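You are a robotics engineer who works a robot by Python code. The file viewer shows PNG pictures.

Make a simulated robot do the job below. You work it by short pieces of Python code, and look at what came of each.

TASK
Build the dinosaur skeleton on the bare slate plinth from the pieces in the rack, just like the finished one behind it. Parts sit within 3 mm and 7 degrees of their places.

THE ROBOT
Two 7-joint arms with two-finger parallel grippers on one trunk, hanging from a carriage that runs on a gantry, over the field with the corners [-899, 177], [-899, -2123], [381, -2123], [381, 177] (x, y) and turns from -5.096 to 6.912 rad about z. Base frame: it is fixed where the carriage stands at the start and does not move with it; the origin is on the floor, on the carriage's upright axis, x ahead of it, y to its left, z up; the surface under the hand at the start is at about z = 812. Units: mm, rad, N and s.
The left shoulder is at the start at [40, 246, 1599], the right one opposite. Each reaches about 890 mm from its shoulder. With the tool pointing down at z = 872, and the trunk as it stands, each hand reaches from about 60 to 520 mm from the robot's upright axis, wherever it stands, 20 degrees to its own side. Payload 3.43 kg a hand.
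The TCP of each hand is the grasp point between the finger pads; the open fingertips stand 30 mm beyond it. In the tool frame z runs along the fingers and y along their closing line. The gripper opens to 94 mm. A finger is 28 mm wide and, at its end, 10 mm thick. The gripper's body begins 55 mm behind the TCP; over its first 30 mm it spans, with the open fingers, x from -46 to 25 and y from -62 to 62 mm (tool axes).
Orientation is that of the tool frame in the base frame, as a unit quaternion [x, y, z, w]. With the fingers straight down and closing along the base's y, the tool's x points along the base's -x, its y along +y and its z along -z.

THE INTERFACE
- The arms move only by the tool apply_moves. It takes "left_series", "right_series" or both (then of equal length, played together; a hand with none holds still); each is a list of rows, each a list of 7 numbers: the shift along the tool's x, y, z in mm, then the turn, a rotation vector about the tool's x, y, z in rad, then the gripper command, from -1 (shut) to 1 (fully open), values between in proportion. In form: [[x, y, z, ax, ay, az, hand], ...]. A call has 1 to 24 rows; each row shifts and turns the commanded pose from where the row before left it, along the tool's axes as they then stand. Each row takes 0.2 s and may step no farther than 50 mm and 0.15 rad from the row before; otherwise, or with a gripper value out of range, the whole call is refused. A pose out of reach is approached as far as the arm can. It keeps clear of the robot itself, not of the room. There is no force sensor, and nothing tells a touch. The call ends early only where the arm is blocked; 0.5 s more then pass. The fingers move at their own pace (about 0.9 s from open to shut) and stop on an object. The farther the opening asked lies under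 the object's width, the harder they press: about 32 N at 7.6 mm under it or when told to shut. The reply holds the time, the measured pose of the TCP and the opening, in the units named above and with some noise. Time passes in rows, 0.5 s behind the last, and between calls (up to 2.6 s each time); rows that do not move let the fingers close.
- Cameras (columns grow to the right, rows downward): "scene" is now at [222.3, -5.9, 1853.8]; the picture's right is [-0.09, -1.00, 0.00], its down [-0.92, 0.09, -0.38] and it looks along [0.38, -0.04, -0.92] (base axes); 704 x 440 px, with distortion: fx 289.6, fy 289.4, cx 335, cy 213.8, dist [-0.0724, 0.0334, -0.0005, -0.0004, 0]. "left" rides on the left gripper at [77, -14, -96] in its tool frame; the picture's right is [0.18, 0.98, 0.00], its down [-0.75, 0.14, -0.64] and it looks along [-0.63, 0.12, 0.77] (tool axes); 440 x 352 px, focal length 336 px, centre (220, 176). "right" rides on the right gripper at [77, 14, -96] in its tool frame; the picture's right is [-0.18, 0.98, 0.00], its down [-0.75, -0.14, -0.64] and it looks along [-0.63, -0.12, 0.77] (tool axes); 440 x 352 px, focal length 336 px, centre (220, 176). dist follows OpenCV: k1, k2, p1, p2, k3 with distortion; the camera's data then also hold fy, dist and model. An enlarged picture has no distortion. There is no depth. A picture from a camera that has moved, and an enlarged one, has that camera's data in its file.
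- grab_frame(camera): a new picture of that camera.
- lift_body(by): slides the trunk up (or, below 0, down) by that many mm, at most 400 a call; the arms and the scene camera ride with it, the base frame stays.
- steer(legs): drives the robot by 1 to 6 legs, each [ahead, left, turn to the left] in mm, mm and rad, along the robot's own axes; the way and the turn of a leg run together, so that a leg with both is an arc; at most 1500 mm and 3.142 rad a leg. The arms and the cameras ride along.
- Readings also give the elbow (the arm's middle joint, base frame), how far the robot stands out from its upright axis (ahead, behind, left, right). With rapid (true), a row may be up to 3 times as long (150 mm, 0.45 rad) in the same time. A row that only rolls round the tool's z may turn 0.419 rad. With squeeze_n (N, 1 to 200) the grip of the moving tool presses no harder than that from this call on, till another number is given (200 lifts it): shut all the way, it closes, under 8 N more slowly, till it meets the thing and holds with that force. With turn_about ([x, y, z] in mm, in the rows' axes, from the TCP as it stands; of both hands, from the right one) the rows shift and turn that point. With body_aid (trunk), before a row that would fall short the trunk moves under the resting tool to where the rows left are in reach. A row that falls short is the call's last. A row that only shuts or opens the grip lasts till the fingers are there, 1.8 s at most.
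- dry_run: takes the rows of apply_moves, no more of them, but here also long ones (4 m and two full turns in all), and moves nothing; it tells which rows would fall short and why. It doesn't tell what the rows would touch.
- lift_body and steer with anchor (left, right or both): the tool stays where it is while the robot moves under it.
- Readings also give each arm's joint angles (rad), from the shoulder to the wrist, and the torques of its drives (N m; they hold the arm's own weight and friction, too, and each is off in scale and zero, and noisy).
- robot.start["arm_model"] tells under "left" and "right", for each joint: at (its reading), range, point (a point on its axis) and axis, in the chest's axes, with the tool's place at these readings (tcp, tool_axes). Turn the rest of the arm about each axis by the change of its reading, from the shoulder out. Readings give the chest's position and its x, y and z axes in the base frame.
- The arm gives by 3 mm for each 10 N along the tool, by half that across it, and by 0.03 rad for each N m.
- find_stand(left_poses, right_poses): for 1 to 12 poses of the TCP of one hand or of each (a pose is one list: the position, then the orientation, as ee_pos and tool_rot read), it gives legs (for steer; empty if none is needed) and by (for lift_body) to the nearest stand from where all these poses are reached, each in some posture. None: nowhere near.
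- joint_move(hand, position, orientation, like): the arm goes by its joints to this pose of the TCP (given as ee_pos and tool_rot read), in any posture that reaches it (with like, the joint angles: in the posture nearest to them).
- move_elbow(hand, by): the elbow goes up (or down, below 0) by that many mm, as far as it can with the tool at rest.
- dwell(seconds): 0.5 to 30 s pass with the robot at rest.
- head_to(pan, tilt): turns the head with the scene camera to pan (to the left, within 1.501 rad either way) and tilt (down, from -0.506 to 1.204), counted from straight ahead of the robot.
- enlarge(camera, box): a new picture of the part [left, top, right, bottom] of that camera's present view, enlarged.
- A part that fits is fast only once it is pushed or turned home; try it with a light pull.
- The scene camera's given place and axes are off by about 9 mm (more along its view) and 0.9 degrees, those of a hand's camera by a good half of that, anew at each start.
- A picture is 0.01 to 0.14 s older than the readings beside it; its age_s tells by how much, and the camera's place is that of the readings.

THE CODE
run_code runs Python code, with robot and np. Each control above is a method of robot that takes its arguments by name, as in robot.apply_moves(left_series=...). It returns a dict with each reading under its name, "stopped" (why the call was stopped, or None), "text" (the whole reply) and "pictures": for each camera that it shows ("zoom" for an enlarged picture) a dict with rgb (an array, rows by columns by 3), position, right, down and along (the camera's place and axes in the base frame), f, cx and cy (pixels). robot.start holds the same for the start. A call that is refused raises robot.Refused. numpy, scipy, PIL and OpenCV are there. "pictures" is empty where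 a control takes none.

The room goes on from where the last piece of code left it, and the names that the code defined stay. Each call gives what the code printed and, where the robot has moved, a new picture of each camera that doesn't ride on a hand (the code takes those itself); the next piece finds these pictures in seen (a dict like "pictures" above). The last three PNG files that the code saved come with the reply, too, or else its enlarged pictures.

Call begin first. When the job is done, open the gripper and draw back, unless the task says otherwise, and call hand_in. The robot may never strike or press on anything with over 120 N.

Request:
begin()

```text
The code runs in /workdir/runs/start0.
t: 0.0
left_ee_pos: [416.5, 272.0, 1104.5]
left_tool_rot: [-0.001, 1.0, 0.0, 0.0]
left_width: 93.9
left_joint angles: [-0.044, -0.002, 0.068, 1.796, 0.003, -1.752, -0.072]
left_joint torques: [13.01, 0.9, 0.29, 5.57, -0.05, -0.01, -0.03]
left_elbow: [57.3, 251.0, 1259.5]
right_ee_pos: [629.9, -148.4, 1205.7]
right_tool_rot: [0.0, 1.0, 0.0, 0.0]
right_width: 94.0
right_joint angles: [0.674, -0.103, -0.134, 1.089, 0.017, -1.768, 0.152]
right_joint torques: [17.88, -3.07, 0.49, 10.12, 0.14, 0.11, 0.06]
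right_elbow: [277.1, -204.2, 1356.5]
trunk travel left (down, up): [-752.0, 29.0]
robot x, y, heading: [0.4, 0.8, 0.006]
stands out: [675.0, 94.0, 334.0, 309.0]
chest position: [-1.1, 0.6, 1599.5]
chest axes: [[1.0, 0.0, 0.0], [0.0, 1.0, 0.0], [0.0, 0.0, 1.0]]
head pan, tilt: [-0.094, 1.176]
at 0 s; pictures: scene
```

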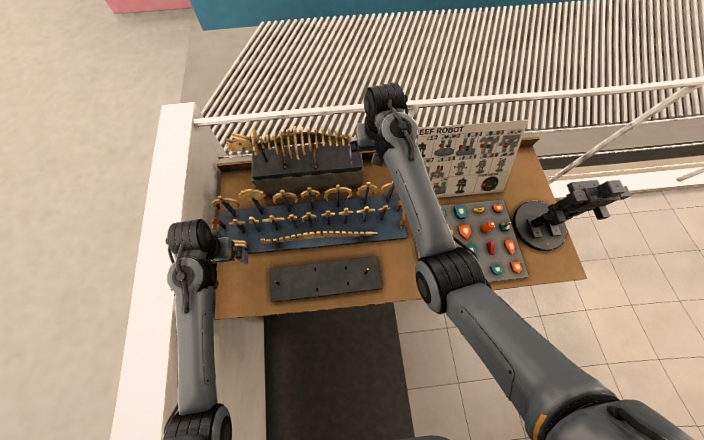

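```python
import json
print({k:(v if k not in('pictures','text') else None) for k,v in robot.start.items()})
r=robot.enlarge(camera='scene',box=[200,110,420,320])
print({k:v for k,v in r['pictures']['zoom'].items() if k!='rgb'}, r['pictures']['zoom']['rgb'].shape)
print(r['text'])
```

```text
{'stopped': None, 'text': None, 't': 0.0, 'left_ee_pos': [416.5, 272.0, 1104.5], 'left_tool_rot': [-0.001, 1.0, 0.0, 0.0], 'left_width': 93.9, 'left_joint angles': [-0.044, -0.002, 0.068, 1.796, 0.003, -1.752, -0.072], 'left_joint torques': [13.01, 0.9, 0.29, 5.57, -0.05, -0.01, -0.03], 'left_elbow': [57.3, 251.0, 1259.5], 'right_ee_pos': [629.9, -148.4, 1205.7], 'right_tool_rot': [0.0, 1.0, 0.0, 0.0], 'right_width': 94.0, 'right_joint angles': [0.674, -0.103, -0.134, 1.089, 0.017, -1.768, 0.152], 'right_joint torques': [17.88, -3.07, 0.49, 10.12, 0.14, 0.11, 0.06], 'right_elbow': [277.1, -204.2, 1356.5], 'trunk travel left (down, up)': [-752.0, 29.0], 'robot x, y, heading': [0.4, 0.8, 0.006], 'stands out': [675.0, 94.0, 334.0, 309.0], 'chest position': [-1.1, 0.6, 1599.5], 'chest axes': [[1.0, 0.0, 0.0], [0.0, 1.0, 0.0], [0.0, 0.0, 1.0]], 'head pan, tilt': [-0.094, 1.176], 'pictures': None, 'arm_model': {'left': {'at': [-0.04381, -0.00244, 0.06754, 1.79629, 0.00297, -1.75231, -0.07069], 'range': [[-1.15192, 2.96706], [-0.40143, 2.56563], [-2.56563, 2.56563], [0.03491, 2.51327], [-1.46608, 1.46608], [-2.00713, 2.00713], [-3.00197, 3.00197]], 'point': [[40.0, 173.2, 0.0], [40.0, 246.2, 0.0], [35.5, 245.9, -101.5], [56.3, 247.5, -339.8], [339.7, 266.7, -319.5], [416.4, 272.1, -305.4], [416.4, 272.1, -360.4]], 'axis': [[0.0, -1.0, 0.0], [0.999, 0.0, -0.0438], [0.0438, 0.0024, 0.999], [0.0676, -0.9977, -0.0006], [-0.1801, -0.0128, 0.9836], [0.0705, -0.9975, 0.0], [0.0, 0.0, 1.0]], 'slides':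 [False, False, False, False, False, False, False], 'tcp': [416.4, 272.1, -495.4], 'tool_axes': [[-1.0, 0.0001, 0.0], [0.0001, 1.0, 0.0], [0.0, 0.0, -1.0]]}, 'right': {'at': [0.673, -0.1035, -0.13439, 1.08821, 0.01798, -1.76784, 0.15184], 'range': [[-1.15192, 2.96706], [-0.40143, 2.56563], [-2.56563, 2.56563], [0.03491, 2.51327], [-1.46608, 1.46608], [-2.00713, 2.00713], [-3.00197, 3.00197]], 'point': [[40.0, -173.2, 0.0], [40.0, -246.2, 0.0], [103.0, -235.7, -79.0], [274.0, -207.0, -243.8], [553.6, -159.1, -219.1], [629.4, -147.5, -203.8], [629.4, -147.5, -258.8]], 'axis': [[0.0, -1.0, 0.0], [-0.782, 0.0, -0.6233], [0.62, 0.1033, -0.7778], [0.1685, -0.9857, 0.0035], [0.1936, 0.0296, -0.9806], [0.1512, -0.9885, 0.0], [0.0, 0.0, -1.0]], 'slides': [False, False, False, False, False, False, False], 'tcp': [629.4, -147.5, -393.8], 'tool_axes': [[-1.0, 0.0001, 0.0], [0.0001, 1.0, 0.0], [0.0, 0.0, -1.0]]}}}
{'position': array([ 222.3,   -5.9, 1853.8]), 'right': array([-0.0949, -0.9955,  0.    ]), 'down': array([-0.919 ,  0.0876, -0.3844]), 'along': array([ 0.3827, -0.0365, -0.9232]), 'f': 595.6, 'cx': 405.1, 'cy': 217.9, 'age_s': 0.098} (442, 704, 3)
2.06 times; it has an f, cx and cy of its own
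at 0 s; pictures: 002_zoom.png
```

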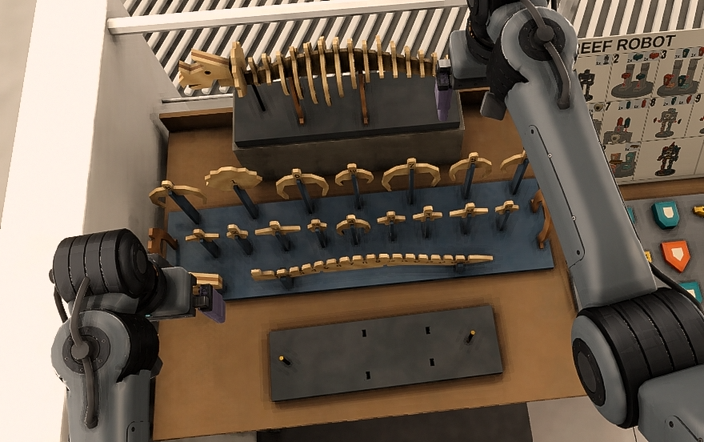

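```python
from PIL import Image
import cv2
def save(name,p):
    Image.fromarray(np.asarray(p['rgb'] if isinstance(p,dict) else p).astype(np.uint8)).save(name)
def zoom(cam,box,name=None):
    r=robot.enlarge(camera=cam,box=box); p=r['pictures']['zoom']
    if name: save(name,p)
    return p
a=zoom('scene',[220,115,365,195],'a.png')
b=zoom('scene',[200,175,320,265],'b.png')
c=zoom('scene',[300,165,420,255],'c.png')
```

```text
at 0 s; pictures: a.png, b.png, c.png
```

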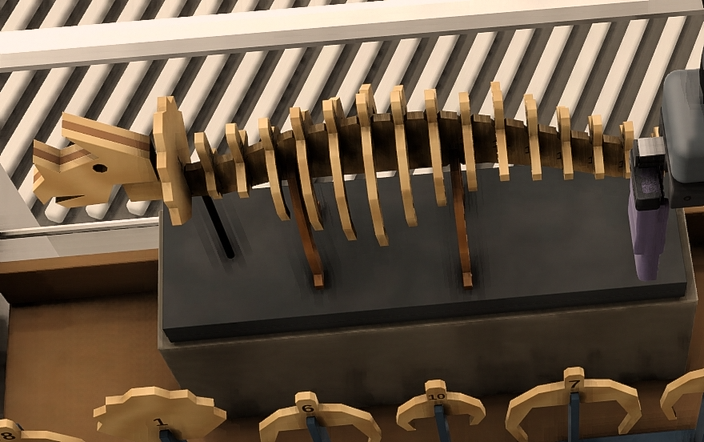

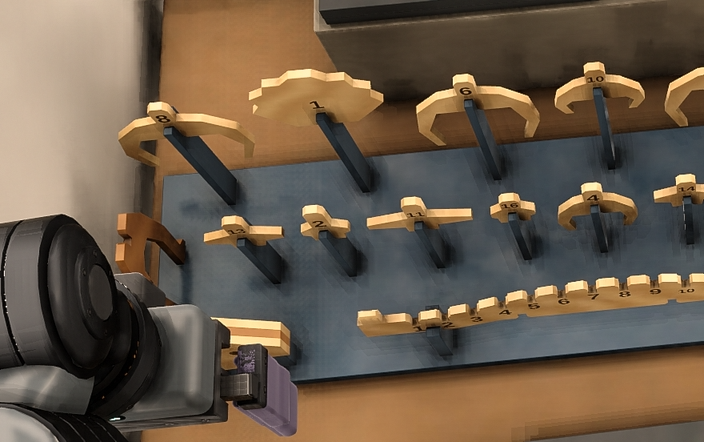

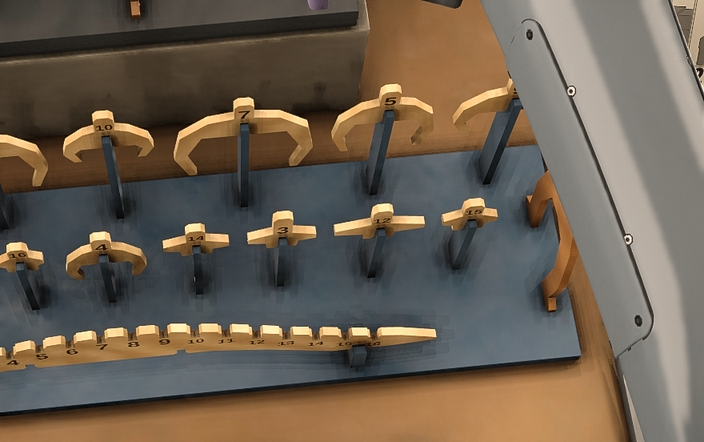

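```python
from scipy.spatial.transform import Rotation as Rot
def ray(p,u,v):
    if 'dist' in p and p.get('dist') is not None and np.any(p['dist']):
        K=np.array([[p['f'],0,p['cx']],[0,p.get('fy',p['f']),p['cy']],[0,0,1.]])
        x,y=cv2.undistortPoints(np.array([[[u,v]]],float),K,np.array(p['dist'],float)).ravel()
    else:
        x=(u-p['cx'])/p['f']; y=(v-p['cy'])/p['f']
    d=np.array(p['along'])+x*np.array(p['right'])+y*np.array(p['down'])
    return np.array(p['position'],float),d/np.linalg.norm(d)
def onz(p,u,v,z):
    o,d=ray(p,u,v); return o+d*(z-o[2])/d[2]
p=zoom('scene',[200,110,420,320])
for n,(u,v),z in [('pl FL',(275,401),825),('pl FR',(502,372),825),('pl BL',(270,332),825),('pl BR',(492,305),825),('slot',(364,333),825),('slot',(368,375),825),('slot',(428,330),825),('slot',(432,362),825),
 ('rack FR',(553,267),820),('rack BL',(168,213),820),('rack BR',(537,178),820),('model pl FL',(234,140),930),('model pl FR',(460,122),930),('table FL',(155,435),812),('table FR',(580,395),812)]:
    print(n,onz(p,u,v,z).round(0))
r=robot.grab_frame(camera='left');save('a.png',r['pictures']['left']);print({k:v for k,v in r['pictures']['left'].items() if k!='rgb'})
r=robot.grab_frame(camera='right');save('b.png',r['pictures']['right']);print({k:v for k,v in r['pictures']['right'].items() if k!='rgb'})
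print(r['text']); print(r.keys())
```

```text
pl FL [342. 199. 825.]
pl FR [ 353. -183.  825.]
pl BL [458. 207. 825.]
pl BR [ 469. -183.  825.]
slot [441.  45. 825.]
slot [369.  43. 825.]
slot [435. -66. 825.]
slot [380. -67. 825.]
rack FR [ 529. -305.  820.]
rack BL [703. 398. 820.]
rack BR [ 710. -309.  820.]
model pl FL [783. 246. 930.]
model pl FR [ 782. -159.  930.]
table FL [308. 399. 812.]
table FR [ 304. -310.  812.]
{'position': array([ 339.4,  258.1, 1199.6]), 'right': array([-1.846e-01,  9.828e-01, -4.000e-04]), 'down': array([0.7537, 0.1418, 0.6417]), 'along': array([ 0.6308,  0.1182, -0.7669]), 'f': 336.4, 'cx': 220.0, 'cy': 176.0, 'age_s': 0.105}
{'position': array([ 552.1, -133.9, 1302.5]), 'right': array([ 1.832e-01,  9.831e-01, -2.000e-04]), 'down': array([ 0.7542, -0.1404,  0.6415]), 'along': array([ 0.6306, -0.1176, -0.7671]), 'f': 336.4, 'cx': 220.0, 'cy': 176.0, 'age_s': 0.107}
taken
dict_keys(['stopped', 'text', 'taken', 'pictures'])
at 0 s; pictures: a.png, b.png
```

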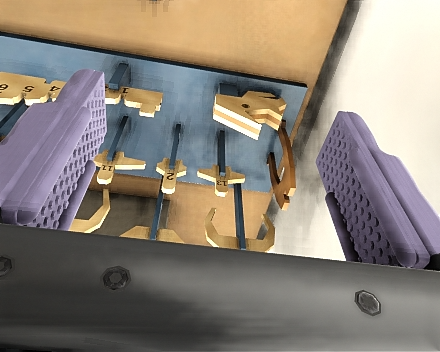

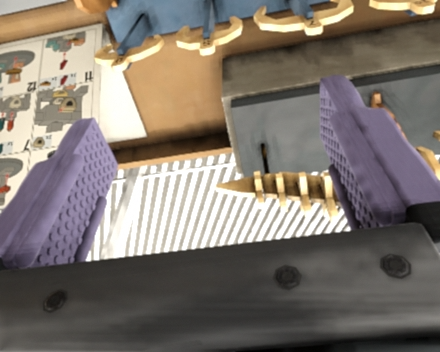

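```python
import time,datetime
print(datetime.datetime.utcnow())
L=[]
for i in range(8):
    r=robot.dwell(seconds=0.5)
    L.append(r['left_ee_pos']+r['left_tool_rot']+r['right_ee_pos']+r['right_tool_rot'])
L=np.array(L);np.set_printoptions(suppress=True,linewidth=200,precision=4)
print(L);print(r['text'])
for i in range(3):
    p=robot.grab_frame(camera='left')['pictures']['left'];print(p['position'],p['along'],p['right'])
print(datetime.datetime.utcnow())
```

```text
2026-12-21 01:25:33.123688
[[ 416.4    272.    1104.5     -0.001    1.       0.       0.     629.9   -148.4   1205.7      0.       1.       0.       0.   ]
 [ 416.5    272.    1104.5     -0.001    1.       0.       0.     629.9   -148.4   1205.7      0.       1.       0.       0.   ]
 [ 416.5    272.    1104.5     -0.001    1.       0.       0.     629.9   -148.4   1205.7      0.       1.       0.       0.   ]
 [ 416.5    272.    1104.5     -0.001    1.       0.       0.     629.9   -148.4   1205.7      0.       1.       0.       0.   ]
 [ 416.5    272.    1104.5     -0.001    1.       0.       0.     629.9   -148.4   1205.7      0.       1.       0.       0.   ]
 [ 416.5    272.    1104.5     -0.001    1.       0.       0.     629.9   -148.4   1205.7      0.       1.       0.       0.   ]
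 [ 416.5    272.    1104.5     -0.001    1.       0.       0.     629.9   -148.4   1205.7      0.       1.       0.       0.   ]
 [ 416.5    272.    1104.5     -0.001    1.       0.       0.     629.9   -148.4   1205.7      0.       1.       0.       0.   ]]
t: 4.1
left_ee_pos: [416.5, 272.0, 1104.5]
left_tool_rot: [-0.001, 1.0, 0.0, 0.0]
left_width: 93.9
left_joint angles: [-0.044, -0.002, 0.068, 1.796, 0.003, -1.752, -0.072]
left_joint torques: [13.21, 1.39, -0.05, 6.09, 0.06, 0.02, 0.04]
left_elbow: [59.6, 248.6, 1259.7]
right_ee_pos: [629.9, -148.4, 1205.7]
right_tool_rot: [0.0, 1.0, 0.0, 0.0]
right_width: 94.0
right_joint angles: [0.674, -0.103, -0.134, 1.089, 0.017, -1.768, 0.152]
right_joint torques: [17.4, -3.91, 0.36, 11.05, 0.19, 0.02, 0.05]
right_elbow: [277.1, -204.2, 1356.5]
trunk travel left (down, up): [-752.0, 29.0]
robot x, y, heading: [0.4, 0.8, 0.006]
stands out: [675.0, 94.0, 334.0, 309.0]
chest position: [-1.1, 0.6, 1599.5]
chest axes: [[1.0, 0.0, 0.0], [0.0, 1.0, 0.0], [0.0, 0.0, 1.0]]
head pan, tilt: [-0.094, 1.176]
[ 339.4  258.1 1199.6] [ 0.6308  0.1181 -0.7669] [-0.1845  0.9828 -0.0003]
[ 339.4  258.1 1199.6] [ 0.6308  0.1181 -0.7669] [-0.1845  0.9828 -0.0003]
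[ 339.4  258.1 1199.6] [ 0.6308  0.1181 -0.7669] [-0.1845  0.9828 -0.0003]
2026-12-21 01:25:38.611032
at 4 s; pictures: scene
```

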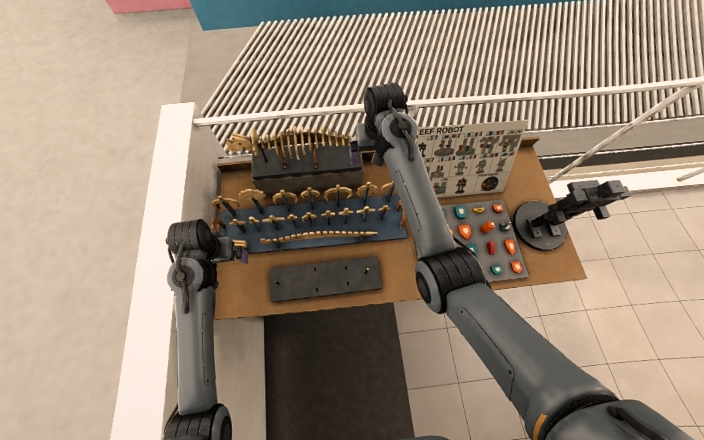

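```python
ST={}
GRIP={'left':1.0,'right':1.0}
def upd(r):
    for k,v in r.items():
        if k not in('pictures','text'): ST[k]=v
    return r
upd(r)
def pose(h):
    return np.array(ST[h+'_ee_pos'],float),Rot.from_quat(ST[h+'_tool_rot']).as_matrix()
RD=np.array([[-1,0,0],[0,1,0],[0,0,-1.]])
def Rz(a): return Rot.from_rotvec([0,0,a]).as_matrix()
def Ry(a): return Rot.from_rotvec([0,a,0]).as_matrix()
def Rx(a): return Rot.from_rotvec([a,0,0]).as_matrix()
def mkrows(p0,R0,p1,R1,g,step=40,astep=0.12):
    rv=Rot.from_matrix(R0.T@R1).as_rotvec()
    n=max(1,int(np.ceil(np.linalg.norm(p1-p0)/step-1e-9)),int(np.ceil(np.linalg.norm(rv)/astep-1e-9)))
    rows=[];R=R0
    for i in range(n):
        rows.append(list(map(float,R.T@(p1-p0)/n))+list(map(float,rv/n))+[float(g)])
        R=R@Rot.from_rotvec(rv/n).as_matrix()
    return rows
def play(h,rows,**kw):
    for i in range(0,len(rows),24):
        r=upd(robot.apply_moves(**{h+'_series':rows[i:i+24]},**kw))
        if r['stopped']: print('STOPPED',r['stopped']);break
    return r
p0,R0=pose('right')
r=play('right',mkrows(p0,R0,np.array([400,-300,1200.]),RD,1))
print(r['text'],r['pictures'].keys())
for i in range(4):
    r=play('right',[[0,0,0,0,0,0,1]]);print(r['right_ee_pos'],r['right_tool_rot'])
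for i in range(4):
    r=play('right',[[0.5,0,0,0,0,0,1]]);print(r['right_ee_pos'],r['right_tool_rot'])
```

```text
STOPPED stopped in row 1 (right hand): the arm was blocked (arm near the robot's body); the commanded pose is now the measured one
t: 5.5
left_ee_pos: [416.5, 272.1, 1104.5]
left_tool_rot: [-0.001, 1.0, 0.0, 0.0]
left_width: 93.9
left_joint angles: [-0.044, -0.002, 0.068, 1.798, 0.003, -1.754, -0.072]
left_joint torques: [13.2, 1.01, -0.12, 5.7, 0.01, 0.0, -0.06]
left_elbow: [56.8, 248.4, 1259.9]
right_ee_pos: [629.8, -148.7, 1205.6]
right_tool_rot: [0.0, 1.0, 0.0, 0.0]
right_width: 94.0
right_joint angles: [0.71, -0.098, -0.274, 1.028, 0.562, -1.768, -0.283]
right_joint torques: [18.38, -2.35, 0.47, 9.81, 0.12, -0.07, 0.08]
right_elbow: [282.2, -207.2, 1366.5]
right joints allow a turn about the tool's z of: [4.189, 0.0]
trunk travel left (down, up): [-752.0, 29.0]
robot x, y, heading: [0.4, 0.8, 0.006]
stands out: [677.0, 94.0, 334.0, 309.0]
chest position: [-1.1, 0.6, 1599.0]
chest axes: [[1.0, 0.0, 0.0], [0.0, 1.0, 0.0], [0.0, 0.0, 1.0]]
head pan, tilt: [-0.094, 1.176]
stopped in row 1 (right hand): the arm was blocked (arm near the robot's body); the commanded pose is now the measured one dict_keys([])
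[629.8, -148.8, 1205.6] [0.0, 1.0, 0.0, 0.0]
[629.9, -148.9, 1205.6] [0.0, 1.0, 0.0, 0.0]
[629.9, -148.9, 1205.6] [0.0, 1.0, 0.0, 0.0]
[629.9, -148.9, 1205.6] [0.0, 1.0, 0.0, 0.0]
[629.9, -148.9, 1205.6] [0.0, 1.0, 0.0, 0.0]
[628.3, -147.2, 1205.2] [0.0, 1.0, 0.0, 0.0]
[626.4, -147.3, 1205.1] [0.0, 1.0, 0.0, 0.0]
[626.4, -147.5, 1205.2] [0.0, 1.0, 0.0, 0.0]
at 8 s; pictures: scene
```

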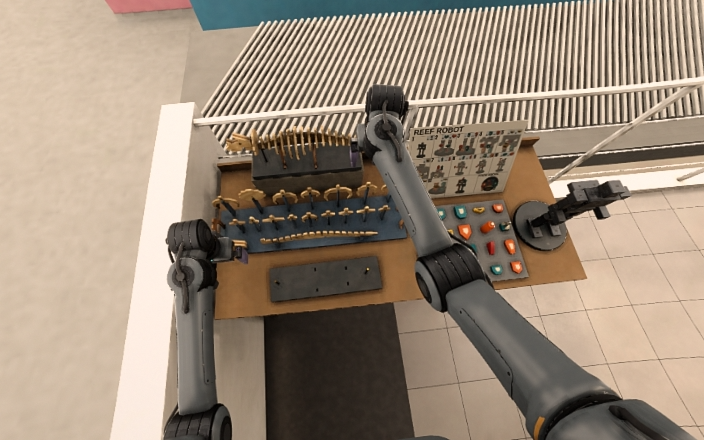

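```python
p0,R0=pose('right')
rows=mkrows(p0,R0,np.array([620,-160,1110.]),RD,1)+mkrows(np.array([620,-160,1110.]),RD,np.array([416,-272,1104.]),RD,1)
r=robot.dry_run(right_series=rows);print(r)
```

```text
{'stopped': None, 'text': 'every row is in reach', 'every row is in reach': '', 'pictures': {}}
at 8 s; pictures: scene
```

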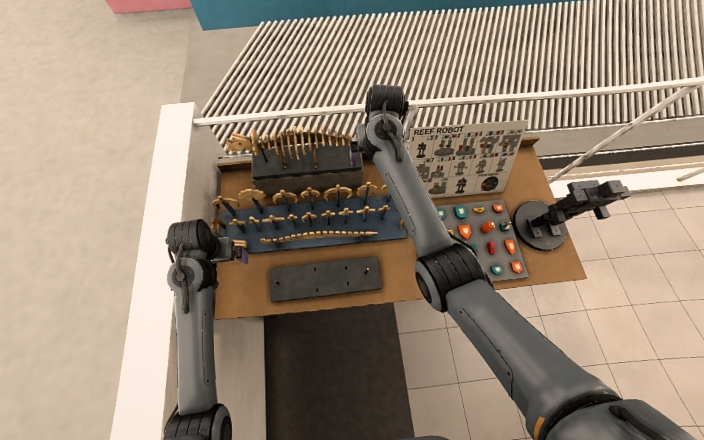

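```python
r=play('right',rows);print(r['text'])
```

```text
t: 10.7
left_ee_pos: [416.8, 272.2, 1104.6]
left_tool_rot: [-0.001, 1.0, 0.0, 0.0]
left_width: 93.9
left_joint angles: [-0.044, -0.003, 0.068, 1.796, 0.003, -1.752, -0.072]
left_joint torques: [12.91, 1.75, -0.48, 5.84, 0.06, 0.02, 0.01]
left_elbow: [55.3, 246.9, 1257.4]
right_ee_pos: [417.7, -271.2, 1103.0]
right_tool_rot: [0.0, 1.0, 0.001, 0.001]
right_width: 94.0
right_joint angles: [-0.03, 0.086, -0.087, 1.782, 0.454, -1.761, -0.358]
right_joint torques: [7.99, 2.09, 1.34, 10.3, 0.12, -0.1, 0.07]
right_elbow: [62.6, -270.8, 1260.4]
right joints allow a turn about the tool's z of: [3.84, -3.491]
trunk travel left (down, up): [-752.0, 29.0]
robot x, y, heading: [0.4, 0.8, 0.006]
stands out: [466.0, 94.0, 334.0, 334.0]
chest position: [-0.9, 0.7, 1599.3]
chest axes: [[1.0, 0.0001, 0.0003], [-0.0001, 1.0, 0.0001], [-0.0003, -0.0001, 1.0]]
head pan, tilt: [-0.094, 1.176]
at 11 s; pictures: scene
```

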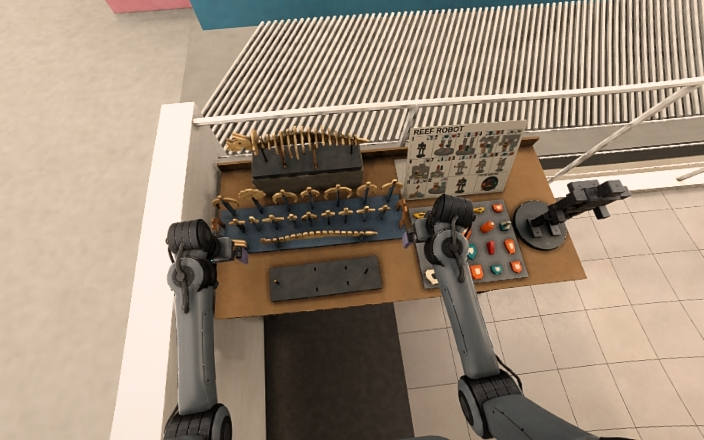

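```python
a=zoom('scene',[220,115,337,188],'a.png')
b=zoom('scene',[270,115,387,188],'b.png')
c=zoom('scene',[266,240,388,312],'c.png')
```

```text
at 11 s; pictures: a.png, b.png, c.png
```

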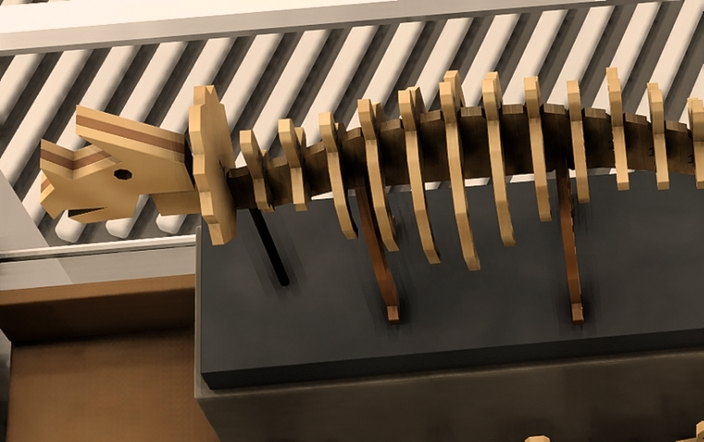

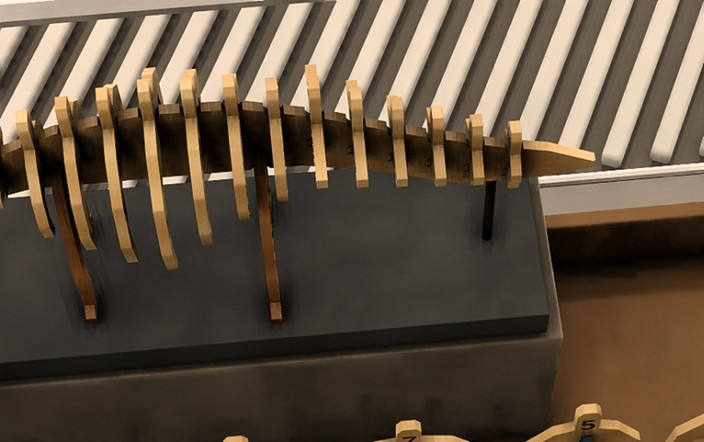

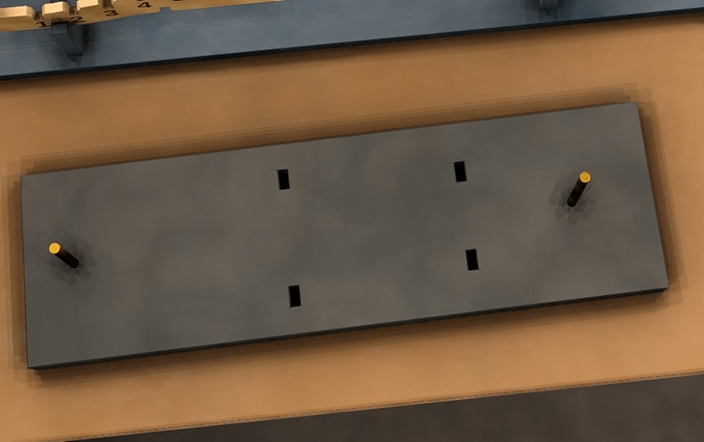

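```python
CMD={}
def sync(h): CMD[h]=pose(h)
CMD['left']=(np.array([416.4,272.1,1104.4]),RD.copy()); sync('right')
def goto(h,p=None,R=None,g=None,step=40,astep=0.12,**kw):
    p0,R0=CMD[h]
    p=p0 if p is None else np.array(p,float); R=R0 if R is None else R
    if g is not None: GRIP[h]=g
    r=play(h,mkrows(p0,R0,p,R,GRIP[h],step,astep),**kw)
    if r['stopped']: sync(h)
    else: CMD[h]=(p.copy(),R.copy())
    return r
def err(h):
    p,R=pose(h);return (p-CMD[h][0]).round(2),Rot.from_matrix(R@CMD[h][1].T).as_rotvec().round(4)
def grab(cam,name=None):
    p=robot.grab_frame(camera=cam)['pictures'][cam]
    if name: save(name,p)
    return p
r=goto('left',[380,100,1080]);print(err('left'),ST['left_joint angles'])
p1=grab('left','a.png')
r=goto('left',[480,100,1080]);print(err('left'),ST['left_joint angles'])
p2=grab('left','b.png')
z=zoom('left',[110,40,330,216],'c.png');print(z['rgb'].shape,z['f'],z['cx'],z['cy'])
```

```text
(array([-0.5,  1.6, -1.5]), array([ 0.004, -0.002,  0.   ])) [-0.058, 0.042, -0.436, 1.754, 0.096, -1.684, 0.342]
(array([ 0.3, -0.5, -0.9]), array([0.   , 0.004, 0.002])) [0.204, -0.066, -0.328, 1.429, 0.066, -1.646, 0.267]
(352, 440, 3) 672.8 220.0 272.0
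at 13 s; pictures: scene, a.png, b.png, c.png
```

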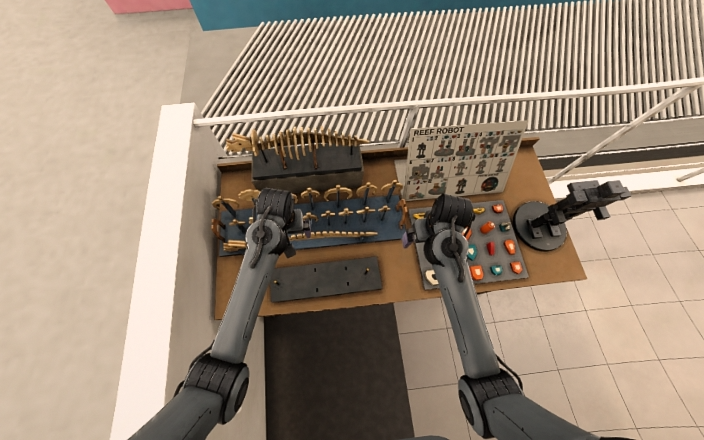

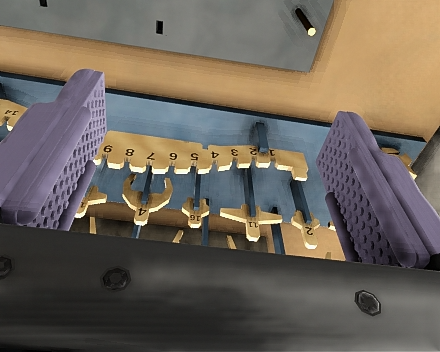

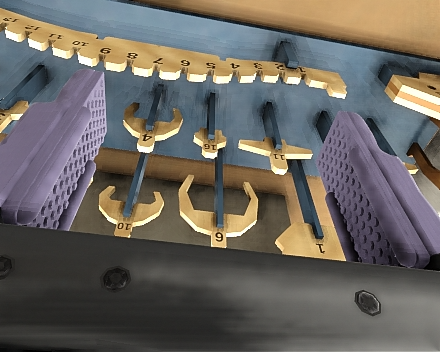

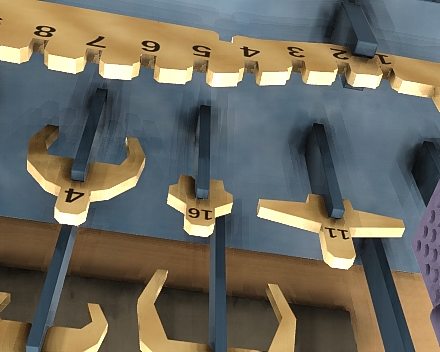

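```python
def hires(cam,k=3,box=None):
    W,H=(704,440) if cam=='scene' else (440,352)
    if box is None: box=[0,0,W,H]
    w,h=W/k,H/k
    nx=int(np.ceil((box[2]-box[0])/w-1e-6));ny=int(np.ceil((box[3]-box[1])/h-1e-6))
    x0=min(box[0],W-nx*w);y0=min(box[1],H-ny*h)
    tiles=[]
    for j in range(ny):
        for i in range(nx):
            tiles.append(zoom(cam,[x0+i*w,y0+j*h,x0+(i+1)*w,y0+(j+1)*h]))
    t0=tiles[0];f=t0['f']
    out=np.zeros((H*ny,W*nx,3),np.uint8)
    for n,t in enumerate(tiles):
        s=f/t['f']
        M=np.array([[s,0,t0['cx']-0.5-s*(t['cx']-0.5)],[0,s,t0['cy']-0.5-s*(t['cy']-0.5)]])
        im=cv2.warpAffine(t['rgb'],M,(W*nx,H*ny),flags=cv2.INTER_LINEAR,borderMode=cv2.BORDER_REPLICATE)
        j,i=divmod(n,nx)
        out[j*H:(j+1)*H,i*W:(i+1)*W]=im[j*H:(j+1)*H,i*W:(i+1)*W]
    p=dict(t0);p['rgb']=out;p['cam']=cam;p['tiles']=[(t['f'],t['cx'],t['cy'],t['rgb'].shape) for t in tiles]
    if cam!='scene': p['tcp']=pose(cam)
    return p
t=time.time();P=hires('left',4,[0,0,440,264]);print(time.time()-t,P['tiles'])
save('a.png',P['rgb'][::-1,::-1])
```

```text
6.143547534942627 [(1345.6, 880.0, 704.0, (352, 440, 3)), (1345.6, 440.0, 704.0, (352, 440, 3)), (1345.6, 0.0, 704.0, (352, 440, 3)), (1345.6, -440.0, 704.0, (352, 440, 3)), (1345.6, 880.0, 352.0, (352, 440, 3)), (1345.6, 440.0, 352.0, (352, 440, 3)), (1345.6, 0.0, 352.0, (352, 440, 3)), (1345.6, -440.0, 352.0, (352, 440, 3)), (1345.6, 880.0, 0.0, (352, 440, 3)), (1345.6, 440.0, 0.0, (352, 440, 3)), (1345.6, 0.0, 0.0, (352, 440, 3)), (1345.6, -440.0, 0.0, (352, 440, 3))]
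at 13 s; pictures: a.png
```

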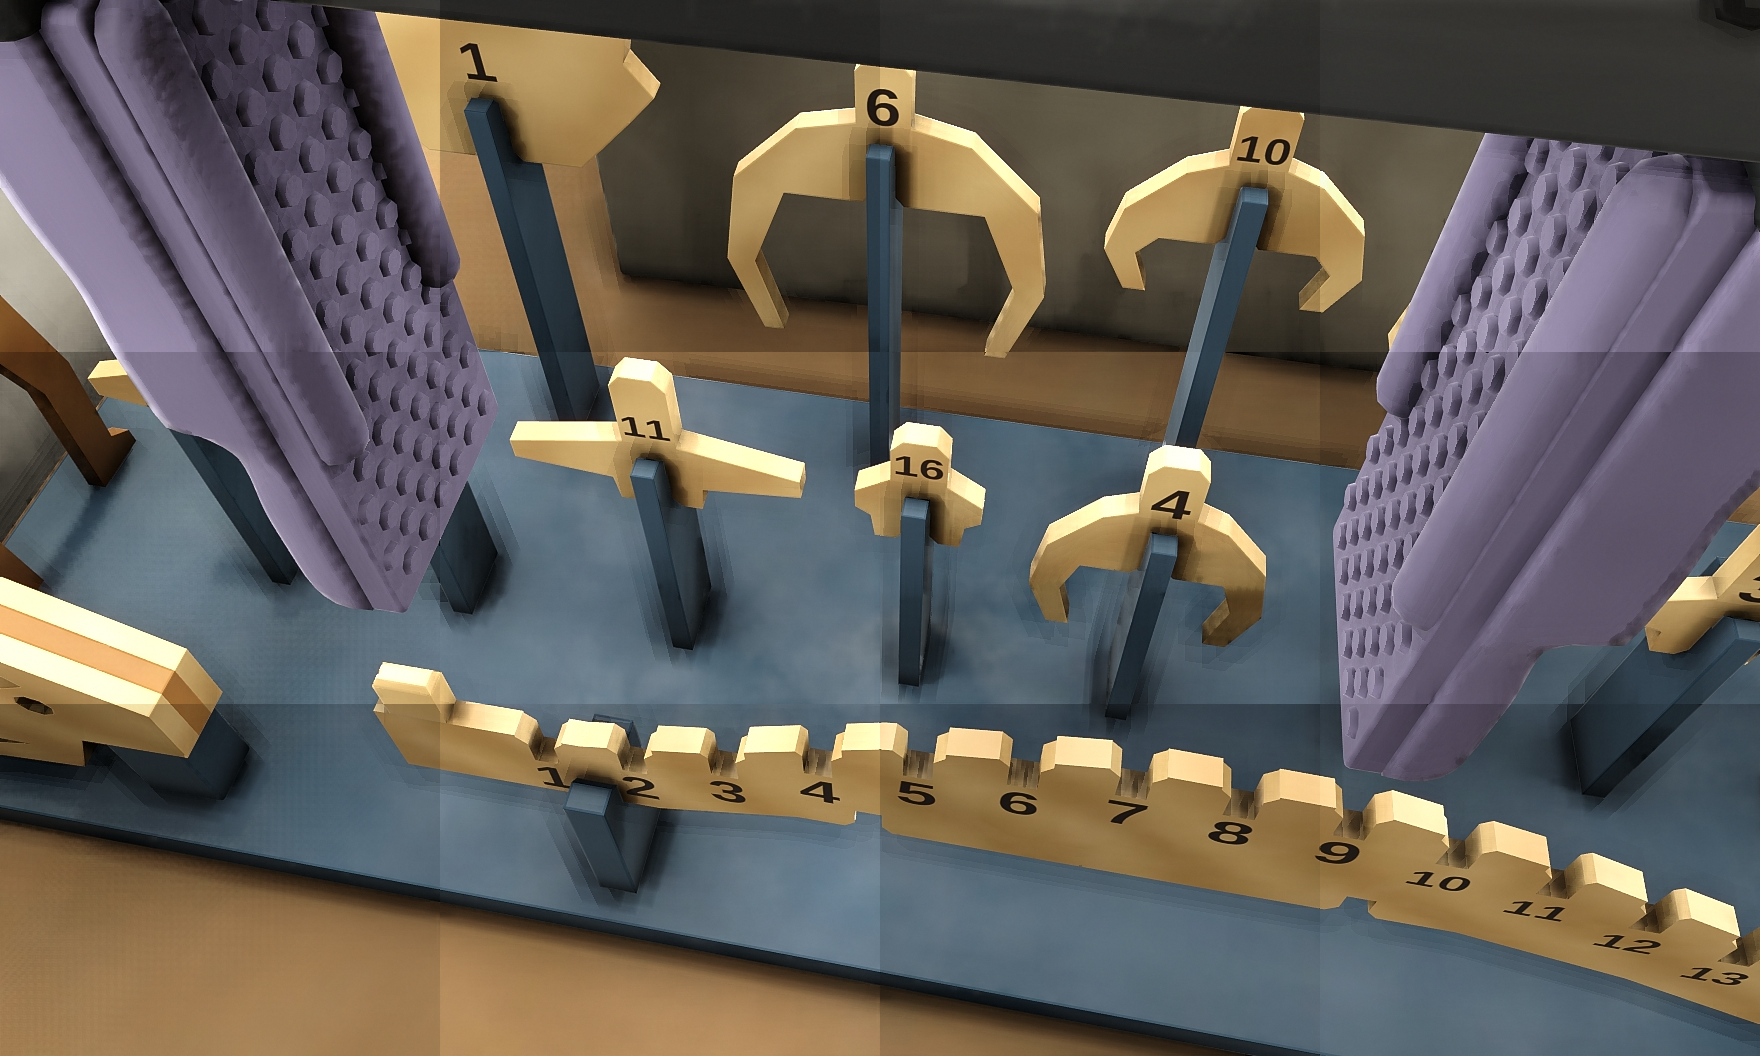

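```python
def tri(obs):
    A=np.zeros((3,3));b=np.zeros(3);rs=[]
    for p,(u,v) in obs:
        o,d=ray(p,u,v);M=np.eye(3)-np.outer(d,d);A+=M;b+=M@o;rs.append((M,o))
    X=np.linalg.solve(A,b)
    return X,[round(float(np.linalg.norm(M@(X-o))),2) for M,o in rs]
print('rib11 top',tri([(p1,(252,239)),(p2,(279,172))]))
print('rib4 top',tri([(p1,(141,222)),(p2,(145,151))]))
print('spine 5 txt',tri([(p1,(194,157)),(p2,(211,65))]))
S=zoom('scene',[200,110,420,320],'a.png')
S0=p=zoom('scene',[200,110,420,320])
print('rib6 top',tri([(S0,(298,170)),(p2,(218,246))]))
```

```text
rib11 top (array([592.4185, 178.4713, 928.3424]), [0.06, 0.06])
rib4 top (array([599.6773,  51.5409, 916.887 ]), [0.67, 0.67])
spine 5 txt (array([516.1038,  99.5673, 892.7392]), [0.24, 0.24])
rib6 top (array([713.2535, 138.2881, 927.0804]), [3.44, 3.44])
at 13 s; pictures: a.png
```

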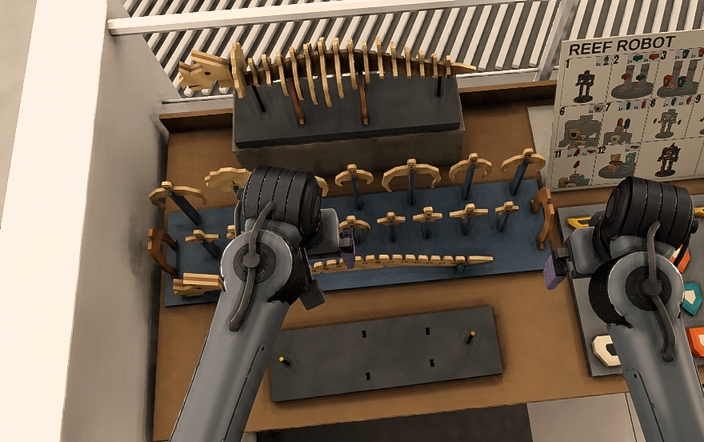

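```python
# nominal camera in tool frame
def camR(p): return np.column_stack([p['right'],p['down'],p['along']])
pt,Rt=P['tcp']
NOM={}
NOM['left']=(Rt.T@(P['position']-pt),Rt.T@camR(P));print(NOM['left'])
pr=grab('right');pt,Rt=pose('right');NOM['right']=(Rt.T@(pr['position']-pt),Rt.T@camR(pr));print(NOM['right'])
def lookpose(h,T,R,uv,d):
    c,Rc=NOM[h]
    v=np.array([(uv[0]-220)/336.4,(uv[1]-176)/336.4,1]);v/=np.linalg.norm(v)
    return np.array(T,float)-R@(c+d*Rc@v)
T=[405,-10,826]
poses=[]
for yaw,ty,tx,uv,d in [(0,0,0,(220,110),300),(0,0.25,0,(220,150),300),(0,-0.25,0,(210,70),330),(-0.5,0,0,(220,110),290),(-1.0,0,0,(220,120),300),(-1.5,0.1,0,(220,120),300),(-1.0,0.3,0,(200,150),280),(-0.5,0,0.3,(250,60),300),(0,0,-0.3,(150,50),310),(0.5,0,0,(220,110),300),(0.9,0.2,0,(220,130),300),(0.3,0.3,0.2,(220,150),260),(0,0,0,(220,60),260)]:
    R=Rz(yaw)@Ry(ty)@Rx(tx)@RD
    poses.append((lookpose('left',T,R,uv,d),R));print(poses[-1][0].round(0),R[:,2].round(2))
```

```text
(array([ 75.9126, -13.1486, -96.3972]), array([[ 0.1822, -0.7527, -0.6326],
       [ 0.9833,  0.1397,  0.117 ],
       [ 0.0002, -0.6434,  0.7656]]))
(array([ 77. ,  14.4, -95.8]), array([[-0.1837, -0.7533, -0.6316],
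       [ 0.983 , -0.1405, -0.1184],
       [ 0.0005, -0.6426,  0.7662]]))
[338. -23. 992.] [ 0.  0. -1.]
[349. -29. 993.] [-0.25  0.   -0.97]
[ 305.  -11. 1015.] [ 0.25  0.   -0.97]
[345.   9. 983.] [ 0.  0. -1.]
[353.  45. 988.] [ 0.  0. -1.]
[386.  47. 994.] [-0.01  0.1  -1.  ]
[381.  27. 977.] [-0.16  0.25 -0.96]
[343. -71. 991.] [ 0.14  0.26 -0.96]
[370.  97. 992.] [ 0.   -0.3  -0.96]
[353. -54. 992.] [ 0.  0. -1.]
[387. -58. 996.] [-0.12 -0.16 -0.98]
[380. -56. 952.] [-0.34  0.1  -0.94]
[389. -14. 972.] [ 0.  0. -1.]
at 13 s; pictures: none, as the robot has not moved
```

```python
def settle(): return upd(robot.dwell(seconds=0.5))
def view(h,k=2,box=None):
    settle(); p=hires(h,k,box); p['q']=list(ST[h+'_joint angles']); p['chest']=(ST['chest position'],ST['chest axes']); return p
CAL={'left':[],'right':[]}
goto('left',[380,50,1060])
for p_,R_ in poses:
    r=goto('left',p_,R_)
    if r['stopped']: break
    e1=err('left');v=view('left',2);CAL['left'].append(v)
    pt,Rt=v['tcp'];print(e1,err('left'),(Rt.T@(v['position']-pt)).round(2),ST['left_joint angles'])
def sheet(ims,nx,s=1.0):
    ims=[cv2.resize(np.ascontiguousarray(i),None,fx=s,fy=s,interpolation=cv2.INTER_AREA) if s!=1 else i for i in ims]
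    h=max(i.shape[0] for i in ims);w=max(i.shape[1] for i in ims);ny=-(-len(ims)//nx)
    out=np.zeros((h*ny,w*nx,3),np.uint8)
    for n,i in enumerate(ims):
        j,k=divmod(n,nx);out[j*h:j*h+i.shape[0],k*w:k*w+i.shape[1]]=i
    return out
save('a.png',sheet([v['rgb'] for v in CAL['left']],4,0.4))
```

```text
(array([-1.56,  2.04,  1.16]), array([0.002, 0.   , 0.   ])) (array([-1.76,  2.04,  1.46]), array([0., 0., 0.])) [ 76.7 -12.8 -94.6] [0.016, -0.051, -0.744, 1.393, 0.199, -1.436, 0.546]
(array([-0.16,  0.13, -0.41]), array([ 0.0037,  0.0027, -0.0025])) (array([-0.06,  0.23, -0.51]), array([ 0.0037,  0.0027, -0.0025])) [ 76.95 -13.21 -95.75] [0.305, -0.173, -0.457, 0.949, -1.119, -1.461, 1.593]
(array([-1.04,  0.53, -0.76]), array([ 0.0015, -0.0007,  0.0042])) (array([-0.94,  0.23, -0.66]), array([-0.0005,  0.0013,  0.004 ])) [ 76.55 -12.95 -96.09] [0.3, 0.284, -1.218, 1.611, -0.611, -1.316, 1.827]
(array([-0.39, -0.82,  0.61]), array([-0.0024, -0.0014,  0.0008])) (array([-0.19, -0.62,  0.71]), array([-0.0005, -0.0019,  0.0028])) [ 76.96 -13.37 -95.16] [0.396, 0.148, -0.998, 1.251, -1.108, -1.11, 1.511]
(array([ 0.69,  0.74, -0.65]), array([-0.0046, -0.0043,  0.0011])) (array([ 0.79,  0.54, -0.65]), array([-0.0019, -0.0035,  0.0029])) [ 77.64 -16.21 -97.5 ] [0.49, 0.253, -1.119, 1.307, -1.171, -0.974, 1.157]
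(array([ 0.65, -0.8 , -0.85]), array([ 0.0019, -0.0006, -0.    ])) (array([ 0.55, -0.6 , -0.85]), array([0.0005, 0.0006, 0.0029])) [ 77.81 -14.1  -95.67] [0.656, 0.161, -1.246, 1.122, -1.262, -0.904, 0.775]
(array([-0.04,  0.83, -1.33]), array([ 0.0025, -0.0018,  0.0017])) (array([-0.14,  0.73, -0.33]), array([-0.0006, -0.002 , -0.0026])) [ 75.97 -14.6  -95.5 ] [0.672, -0.108, -1.112, 0.641, -1.306, -1.021, 1.114]
(array([ 1.19, -0.  , -1.72]), array([-0.0038,  0.0004,  0.0034])) (array([ 1.29,  0.1 , -1.72]), array([-0.0053,  0.0028,  0.0037])) [ 77.24 -14.96 -95.33] [0.525, -0.173, -1.237, 0.901, -1.011, -1.325, 1.644]
(array([ 0.41, -0.41, -2.74]), array([-0.0033, -0.0006, -0.004 ])) (array([ 0.61, -0.21, -2.74]), array([-0.001 , -0.0003, -0.002 ])) [ 78.1  -13.21 -96.34] [0.305, 0.433, -0.817, 1.408, -1.037, -0.703, 1.765]
(array([ 0.41, -2.14, -0.14]), array([ 0.0029,  0.0049, -0.0028])) (array([ 0.71, -1.64,  0.06]), array([ 0.0034,  0.0029, -0.0028])) [ 76.25 -12.86 -96.58] [0.323, -0.038, -0.855, 1.14, -0.885, -1.288, 2.196]
(array([-0.06, -0.97, -0.37]), array([-0.0012, -0.005 , -0.0019])) (array([-0.06, -0.97, -0.87]), array([-0.0018, -0.0029,  0.0025])) [ 76.22 -14.07 -97.17] [0.319, -0.136, -0.539, 1.0, -0.892, -1.246, 2.318]
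(array([ 1.8 , -1.59, 12.93]), array([-0.0349, -0.0636,  0.2074])) (array([ 2.1 , -1.69, 13.03]), array([-0.0343, -0.0657,  0.2092])) [ 77.33 -13.21 -95.82] [0.583, -0.276, -0.614, 0.435, -0.864, -1.173, 1.901]
(array([-7.72,  1.28, 11.89]), array([-0.0401, -0.0661,  0.2084])) (array([-8.22,  1.48, 11.39]), array([-0.0401, -0.0641,  0.2104])) [ 75.9  -14.48 -96.41] [0.41, 0.105, -0.981, 1.187, -0.904, -1.108, 2.014]
at 40 s; pictures: scene, a.png
```

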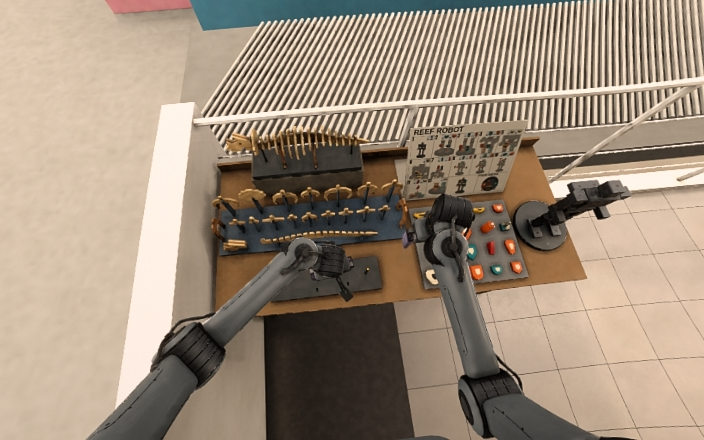

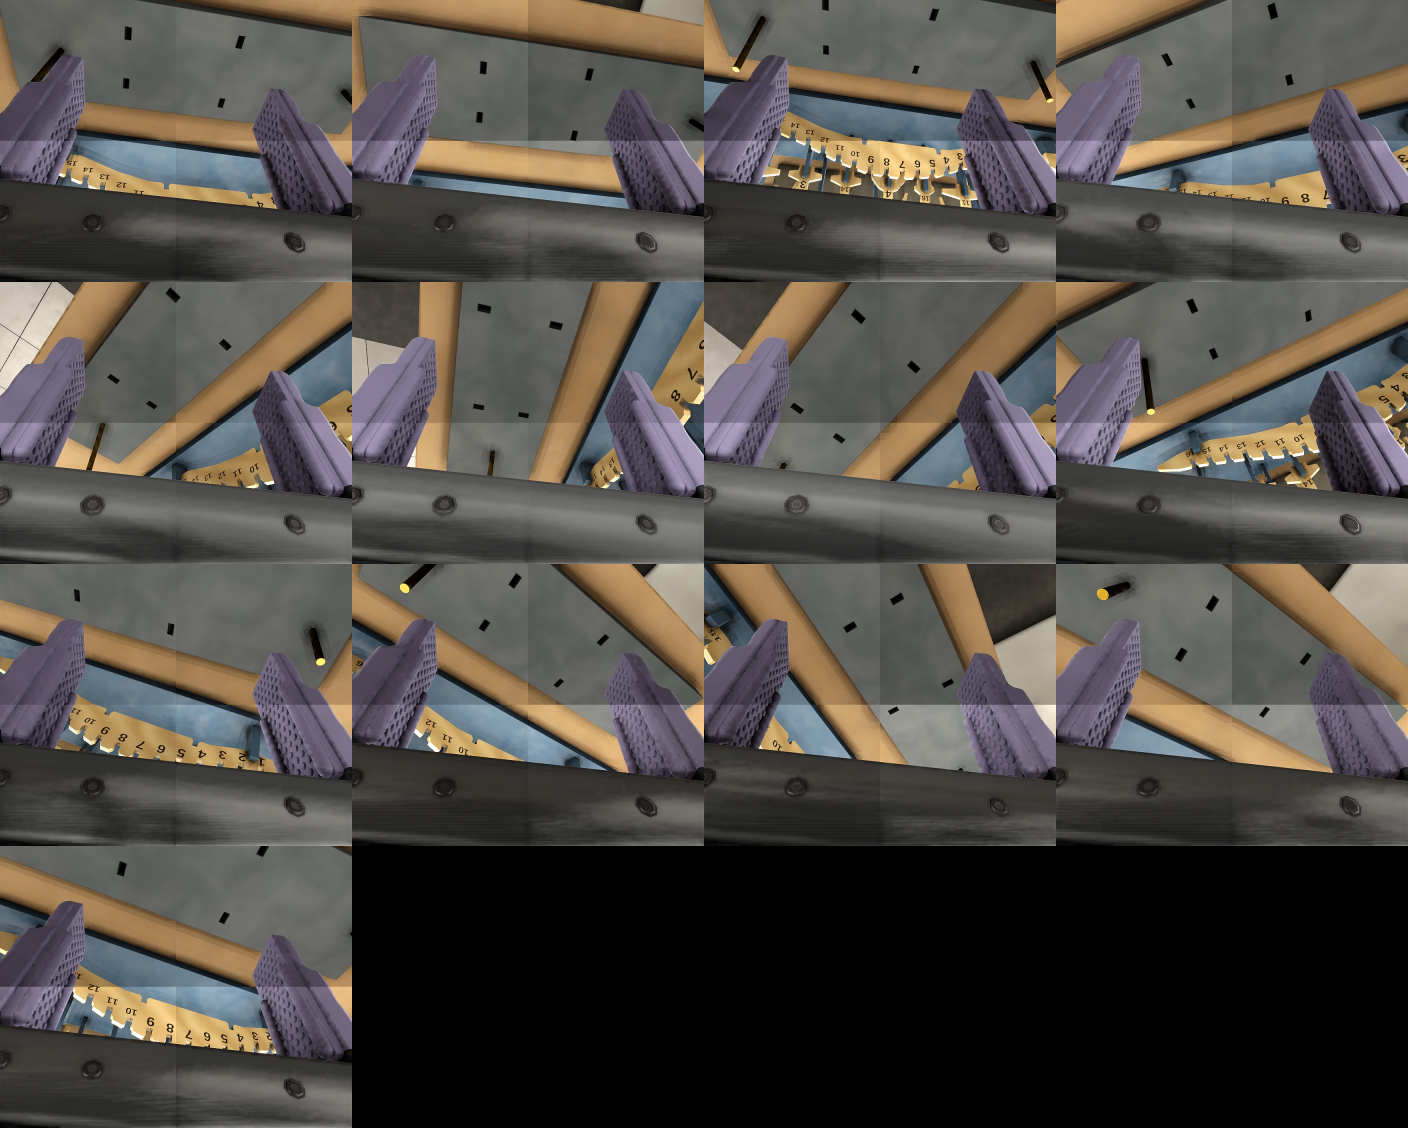

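```python
from scipy.optimize import least_squares
from scipy import ndimage as ndi
def proj(p,X):
    X=np.atleast_2d(X);c=(X-np.array(p['position']))@camR(p)
    return np.column_stack([p['f']*c[:,0]/c[:,2]+p['cx'],p['f']*c[:,1]/c[:,2]+p['cy']])
def darkblobs(p,amin=80,amax=3000):
    g=p['rgb'].astype(float).mean(2);bg=ndi.median_filter(g[::4,::4],15);bg=cv2.resize(bg,g.shape[::-1])
    lab,n=ndi.label(g<0.5*bg);out=[]
    for i,s in enumerate(ndi.find_objects(lab)):
        m=lab[s]==i+1;a=m.sum()
        if a<amin or a>amax or s[0].start<2 or s[1].start<2 or s[0].stop>g.shape[0]-2 or s[1].stop>g.shape[1]-2: continue
        yy,xx=np.nonzero(lab==i+1);rc=cv2.minAreaRect(np.column_stack([xx,yy]).astype(np.float32))
        if a/((rc[1][0]+1)*(rc[1][1]+1))<0.65: continue
        out.append((xx.mean()+.5,yy.mean()+.5,a))
    return np.array(out)
v=CAL['left'][0];B=darkblobs(v);print(B)
for b in B: print(onz(v,b[0],b[1],826).round(1))
v=CAL['left'][1];B=darkblobs(v);print(B)
for b in B: print(onz(v,b[0],b[1],826).round(1))
```

```text
[[ 320.3848   83.4888  538.    ]
 [ 600.7222  105.4603  504.    ]
 [ 120.7095  164.7586 1957.    ]
 [ 315.3125  208.4402  368.    ]
 [ 553.3494  257.5513  312.    ]
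 [ 109.3148  378.6481   81.    ]
 [ 780.2879  519.5909   99.    ]]
[352.6 -62.9 826. ]
[341.   44.9 826. ]
[ 400.6 -141.4  826. ]
[405.9 -61.3 826. ]
[410.8  46.8 826. ]
[ 525.1 -161.   826. ]
[573.2 247.  826. ]
[[328.2633 169.3939 490.    ]
 [593.3702 186.1622 447.    ]
 [318.8045 293.2927 381.    ]
 [555.6064 339.1383 329.    ]
 [109.4419 378.3953  86.    ]]
[354.5 -63.8 826. ]
[342.9  44.7 826. ]
[408.2 -62.2 826. ]
[413.4  46.6 826. ]
[ 464.5 -151.6  826. ]
at 40 s; pictures: none, as the robot has not moved
```

```python
SL0=np.array([[353,-63,826],[342,45,826],[407,-62,826],[412,46.7,826.]])
def collect(views,SL0,tol=14):
    obs=[]
    for i,v in enumerate(views):
        for b in darkblobs(v,150,1500):
            X=onz(v,b[0],b[1],SL0[0,2]);d=np.linalg.norm(SL0-X,axis=1)
            if d.min()<tol: obs.append((i,int(d.argmin()),b[0],b[1]))
    return obs
def campose(v,x,src):
    # x: 6 mount corrections (tool frame) ; src: 'cam' or 'tcp'
    h=v['cam'];c0,Rc0=NOM[h]
    if src=='cam':
        Rt=camR(v)@Rc0.T;pt=np.array(v['position'])-Rt@c0
    elif src=='tcp': pt,Rt=v['tcp']
    else:
        Rt=camR(v)@Rc0.T;pt=v['tcp'][0]
    return pt+Rt@(c0+x[:3]),Rt@Rc0@Rot.from_rotvec(x[3:6]).as_matrix()
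def nomR(h):
    s=1 if h=='left' else -1
    Rs=[v['tcp'][1].T@camR(v) for v in CAL[h]]
    cs=[v['tcp'][1].T@(v['position']-v['tcp'][0]) for v in CAL[h]]
    return np.mean(cs,0),Rot.from_matrix(Rs).mean().as_matrix(),np.std(cs,0),np.std([Rot.from_matrix(Rs[0].T@R).as_rotvec() for R in Rs],0)
print(nomR('left'));NOM['left']=nomR('left')[:2]
obs=collect(CAL['left'],SL0);print(len(obs))
for src in ['cam','tcp','mix']:
    def res(x):
        out=[];X=x[7:].reshape(-1,3)
        for i,j,u,w in obs:
            v=CAL['left'][i];o,Rc=campose(v,x,src);c=Rc.T@(X[j]-o);f=v['f']*(1+x[6])
            out+=[(f*c[0]/c[2]+v['cx']-u)*c[2]/f,(f*c[1]/c[2]+v['cy']-w)*c[2]/f]
        return np.array(out+[x[6]*100])
    s=least_squares(res,np.r_[np.zeros(7),SL0.ravel()],x_scale=np.r_[1,1,1,.003,.003,.003,.01,np.ones(12)])
    print(src,'rms',np.sqrt(np.mean(s.fun**2)),s.x[:7],s.x[7:].reshape(-1,3).round(2))
    if src=='cam': print(s.fun[:-1].reshape(-1,2).round(2).T)
```

```text
(array([ 76.8942, -13.85  , -95.9944]), array([[ 0.1843, -0.7537, -0.6309],
       [ 0.9829,  0.1413,  0.1183],
       [-0.    , -0.6419,  0.7668]]), array([0.6819, 0.9705, 0.7759]), array([0.0015, 0.0013, 0.0012]))
46
cam rms 0.6079422740112832 [-1.101   0.6056 -0.5629 -0.0075 -0.0033  0.0064  0.0016] [[358.19 -63.65 821.48]
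 [347.05  47.08 821.52]
 [412.88 -62.41 821.83]
 [419.01  48.55 821.53]]
[[-1.01 -0.51 -1.07 -0.69  0.07  0.48  0.05  0.3  -0.14 -0.52 -0.38  0.29 -0.13  0.18 -0.21  0.93  0.75  1.2   1.03 -0.55 -0.48 -0.75 -0.68 -0.15 -0.08  0.03 -0.07  0.3   0.81  0.44  0.51  0.22
   0.05  0.02  0.07 -0.04 -0.09  0.19 -0.37 -0.25 -0.28 -0.07 -0.3  -0.32  0.64  0.61]
 [ 0.46  0.45  0.66  0.63 -0.54 -0.65 -0.42 -0.53  0.08 -0.2  -0.05 -0.82 -0.72 -0.55 -0.6   0.65  0.61  0.28  0.37  0.78  1.06  0.95  1.21 -0.98 -0.84 -0.76 -0.74 -0.48 -0.51 -0.44  0.96  1.08
  -0.51 -0.55 -0.49 -0.68  0.   -0.23 -0.36 -0.74  1.29  1.12  1.04  0.88 -0.54 -0.63]]
tcp rms 0.48418873595395107 [-2.0251 -1.2308  1.4739 -0.0099  0.002   0.005   0.0008] [[359.21 -64.24 820.98]
 [347.73  45.95 820.72]
 [413.83 -62.87 820.91]
 [419.41  47.79 821.08]]
mix rms 0.4249550109744665 [-2.094  -1.3826  0.5585 -0.0096  0.0024  0.0047  0.0005] [[359.29 -64.43 821.61]
 [347.69  45.88 821.52]
 [413.88 -62.98 821.81]
 [419.41  47.71 821.95]]
at 40 s; pictures: none, as the robot has not moved
```

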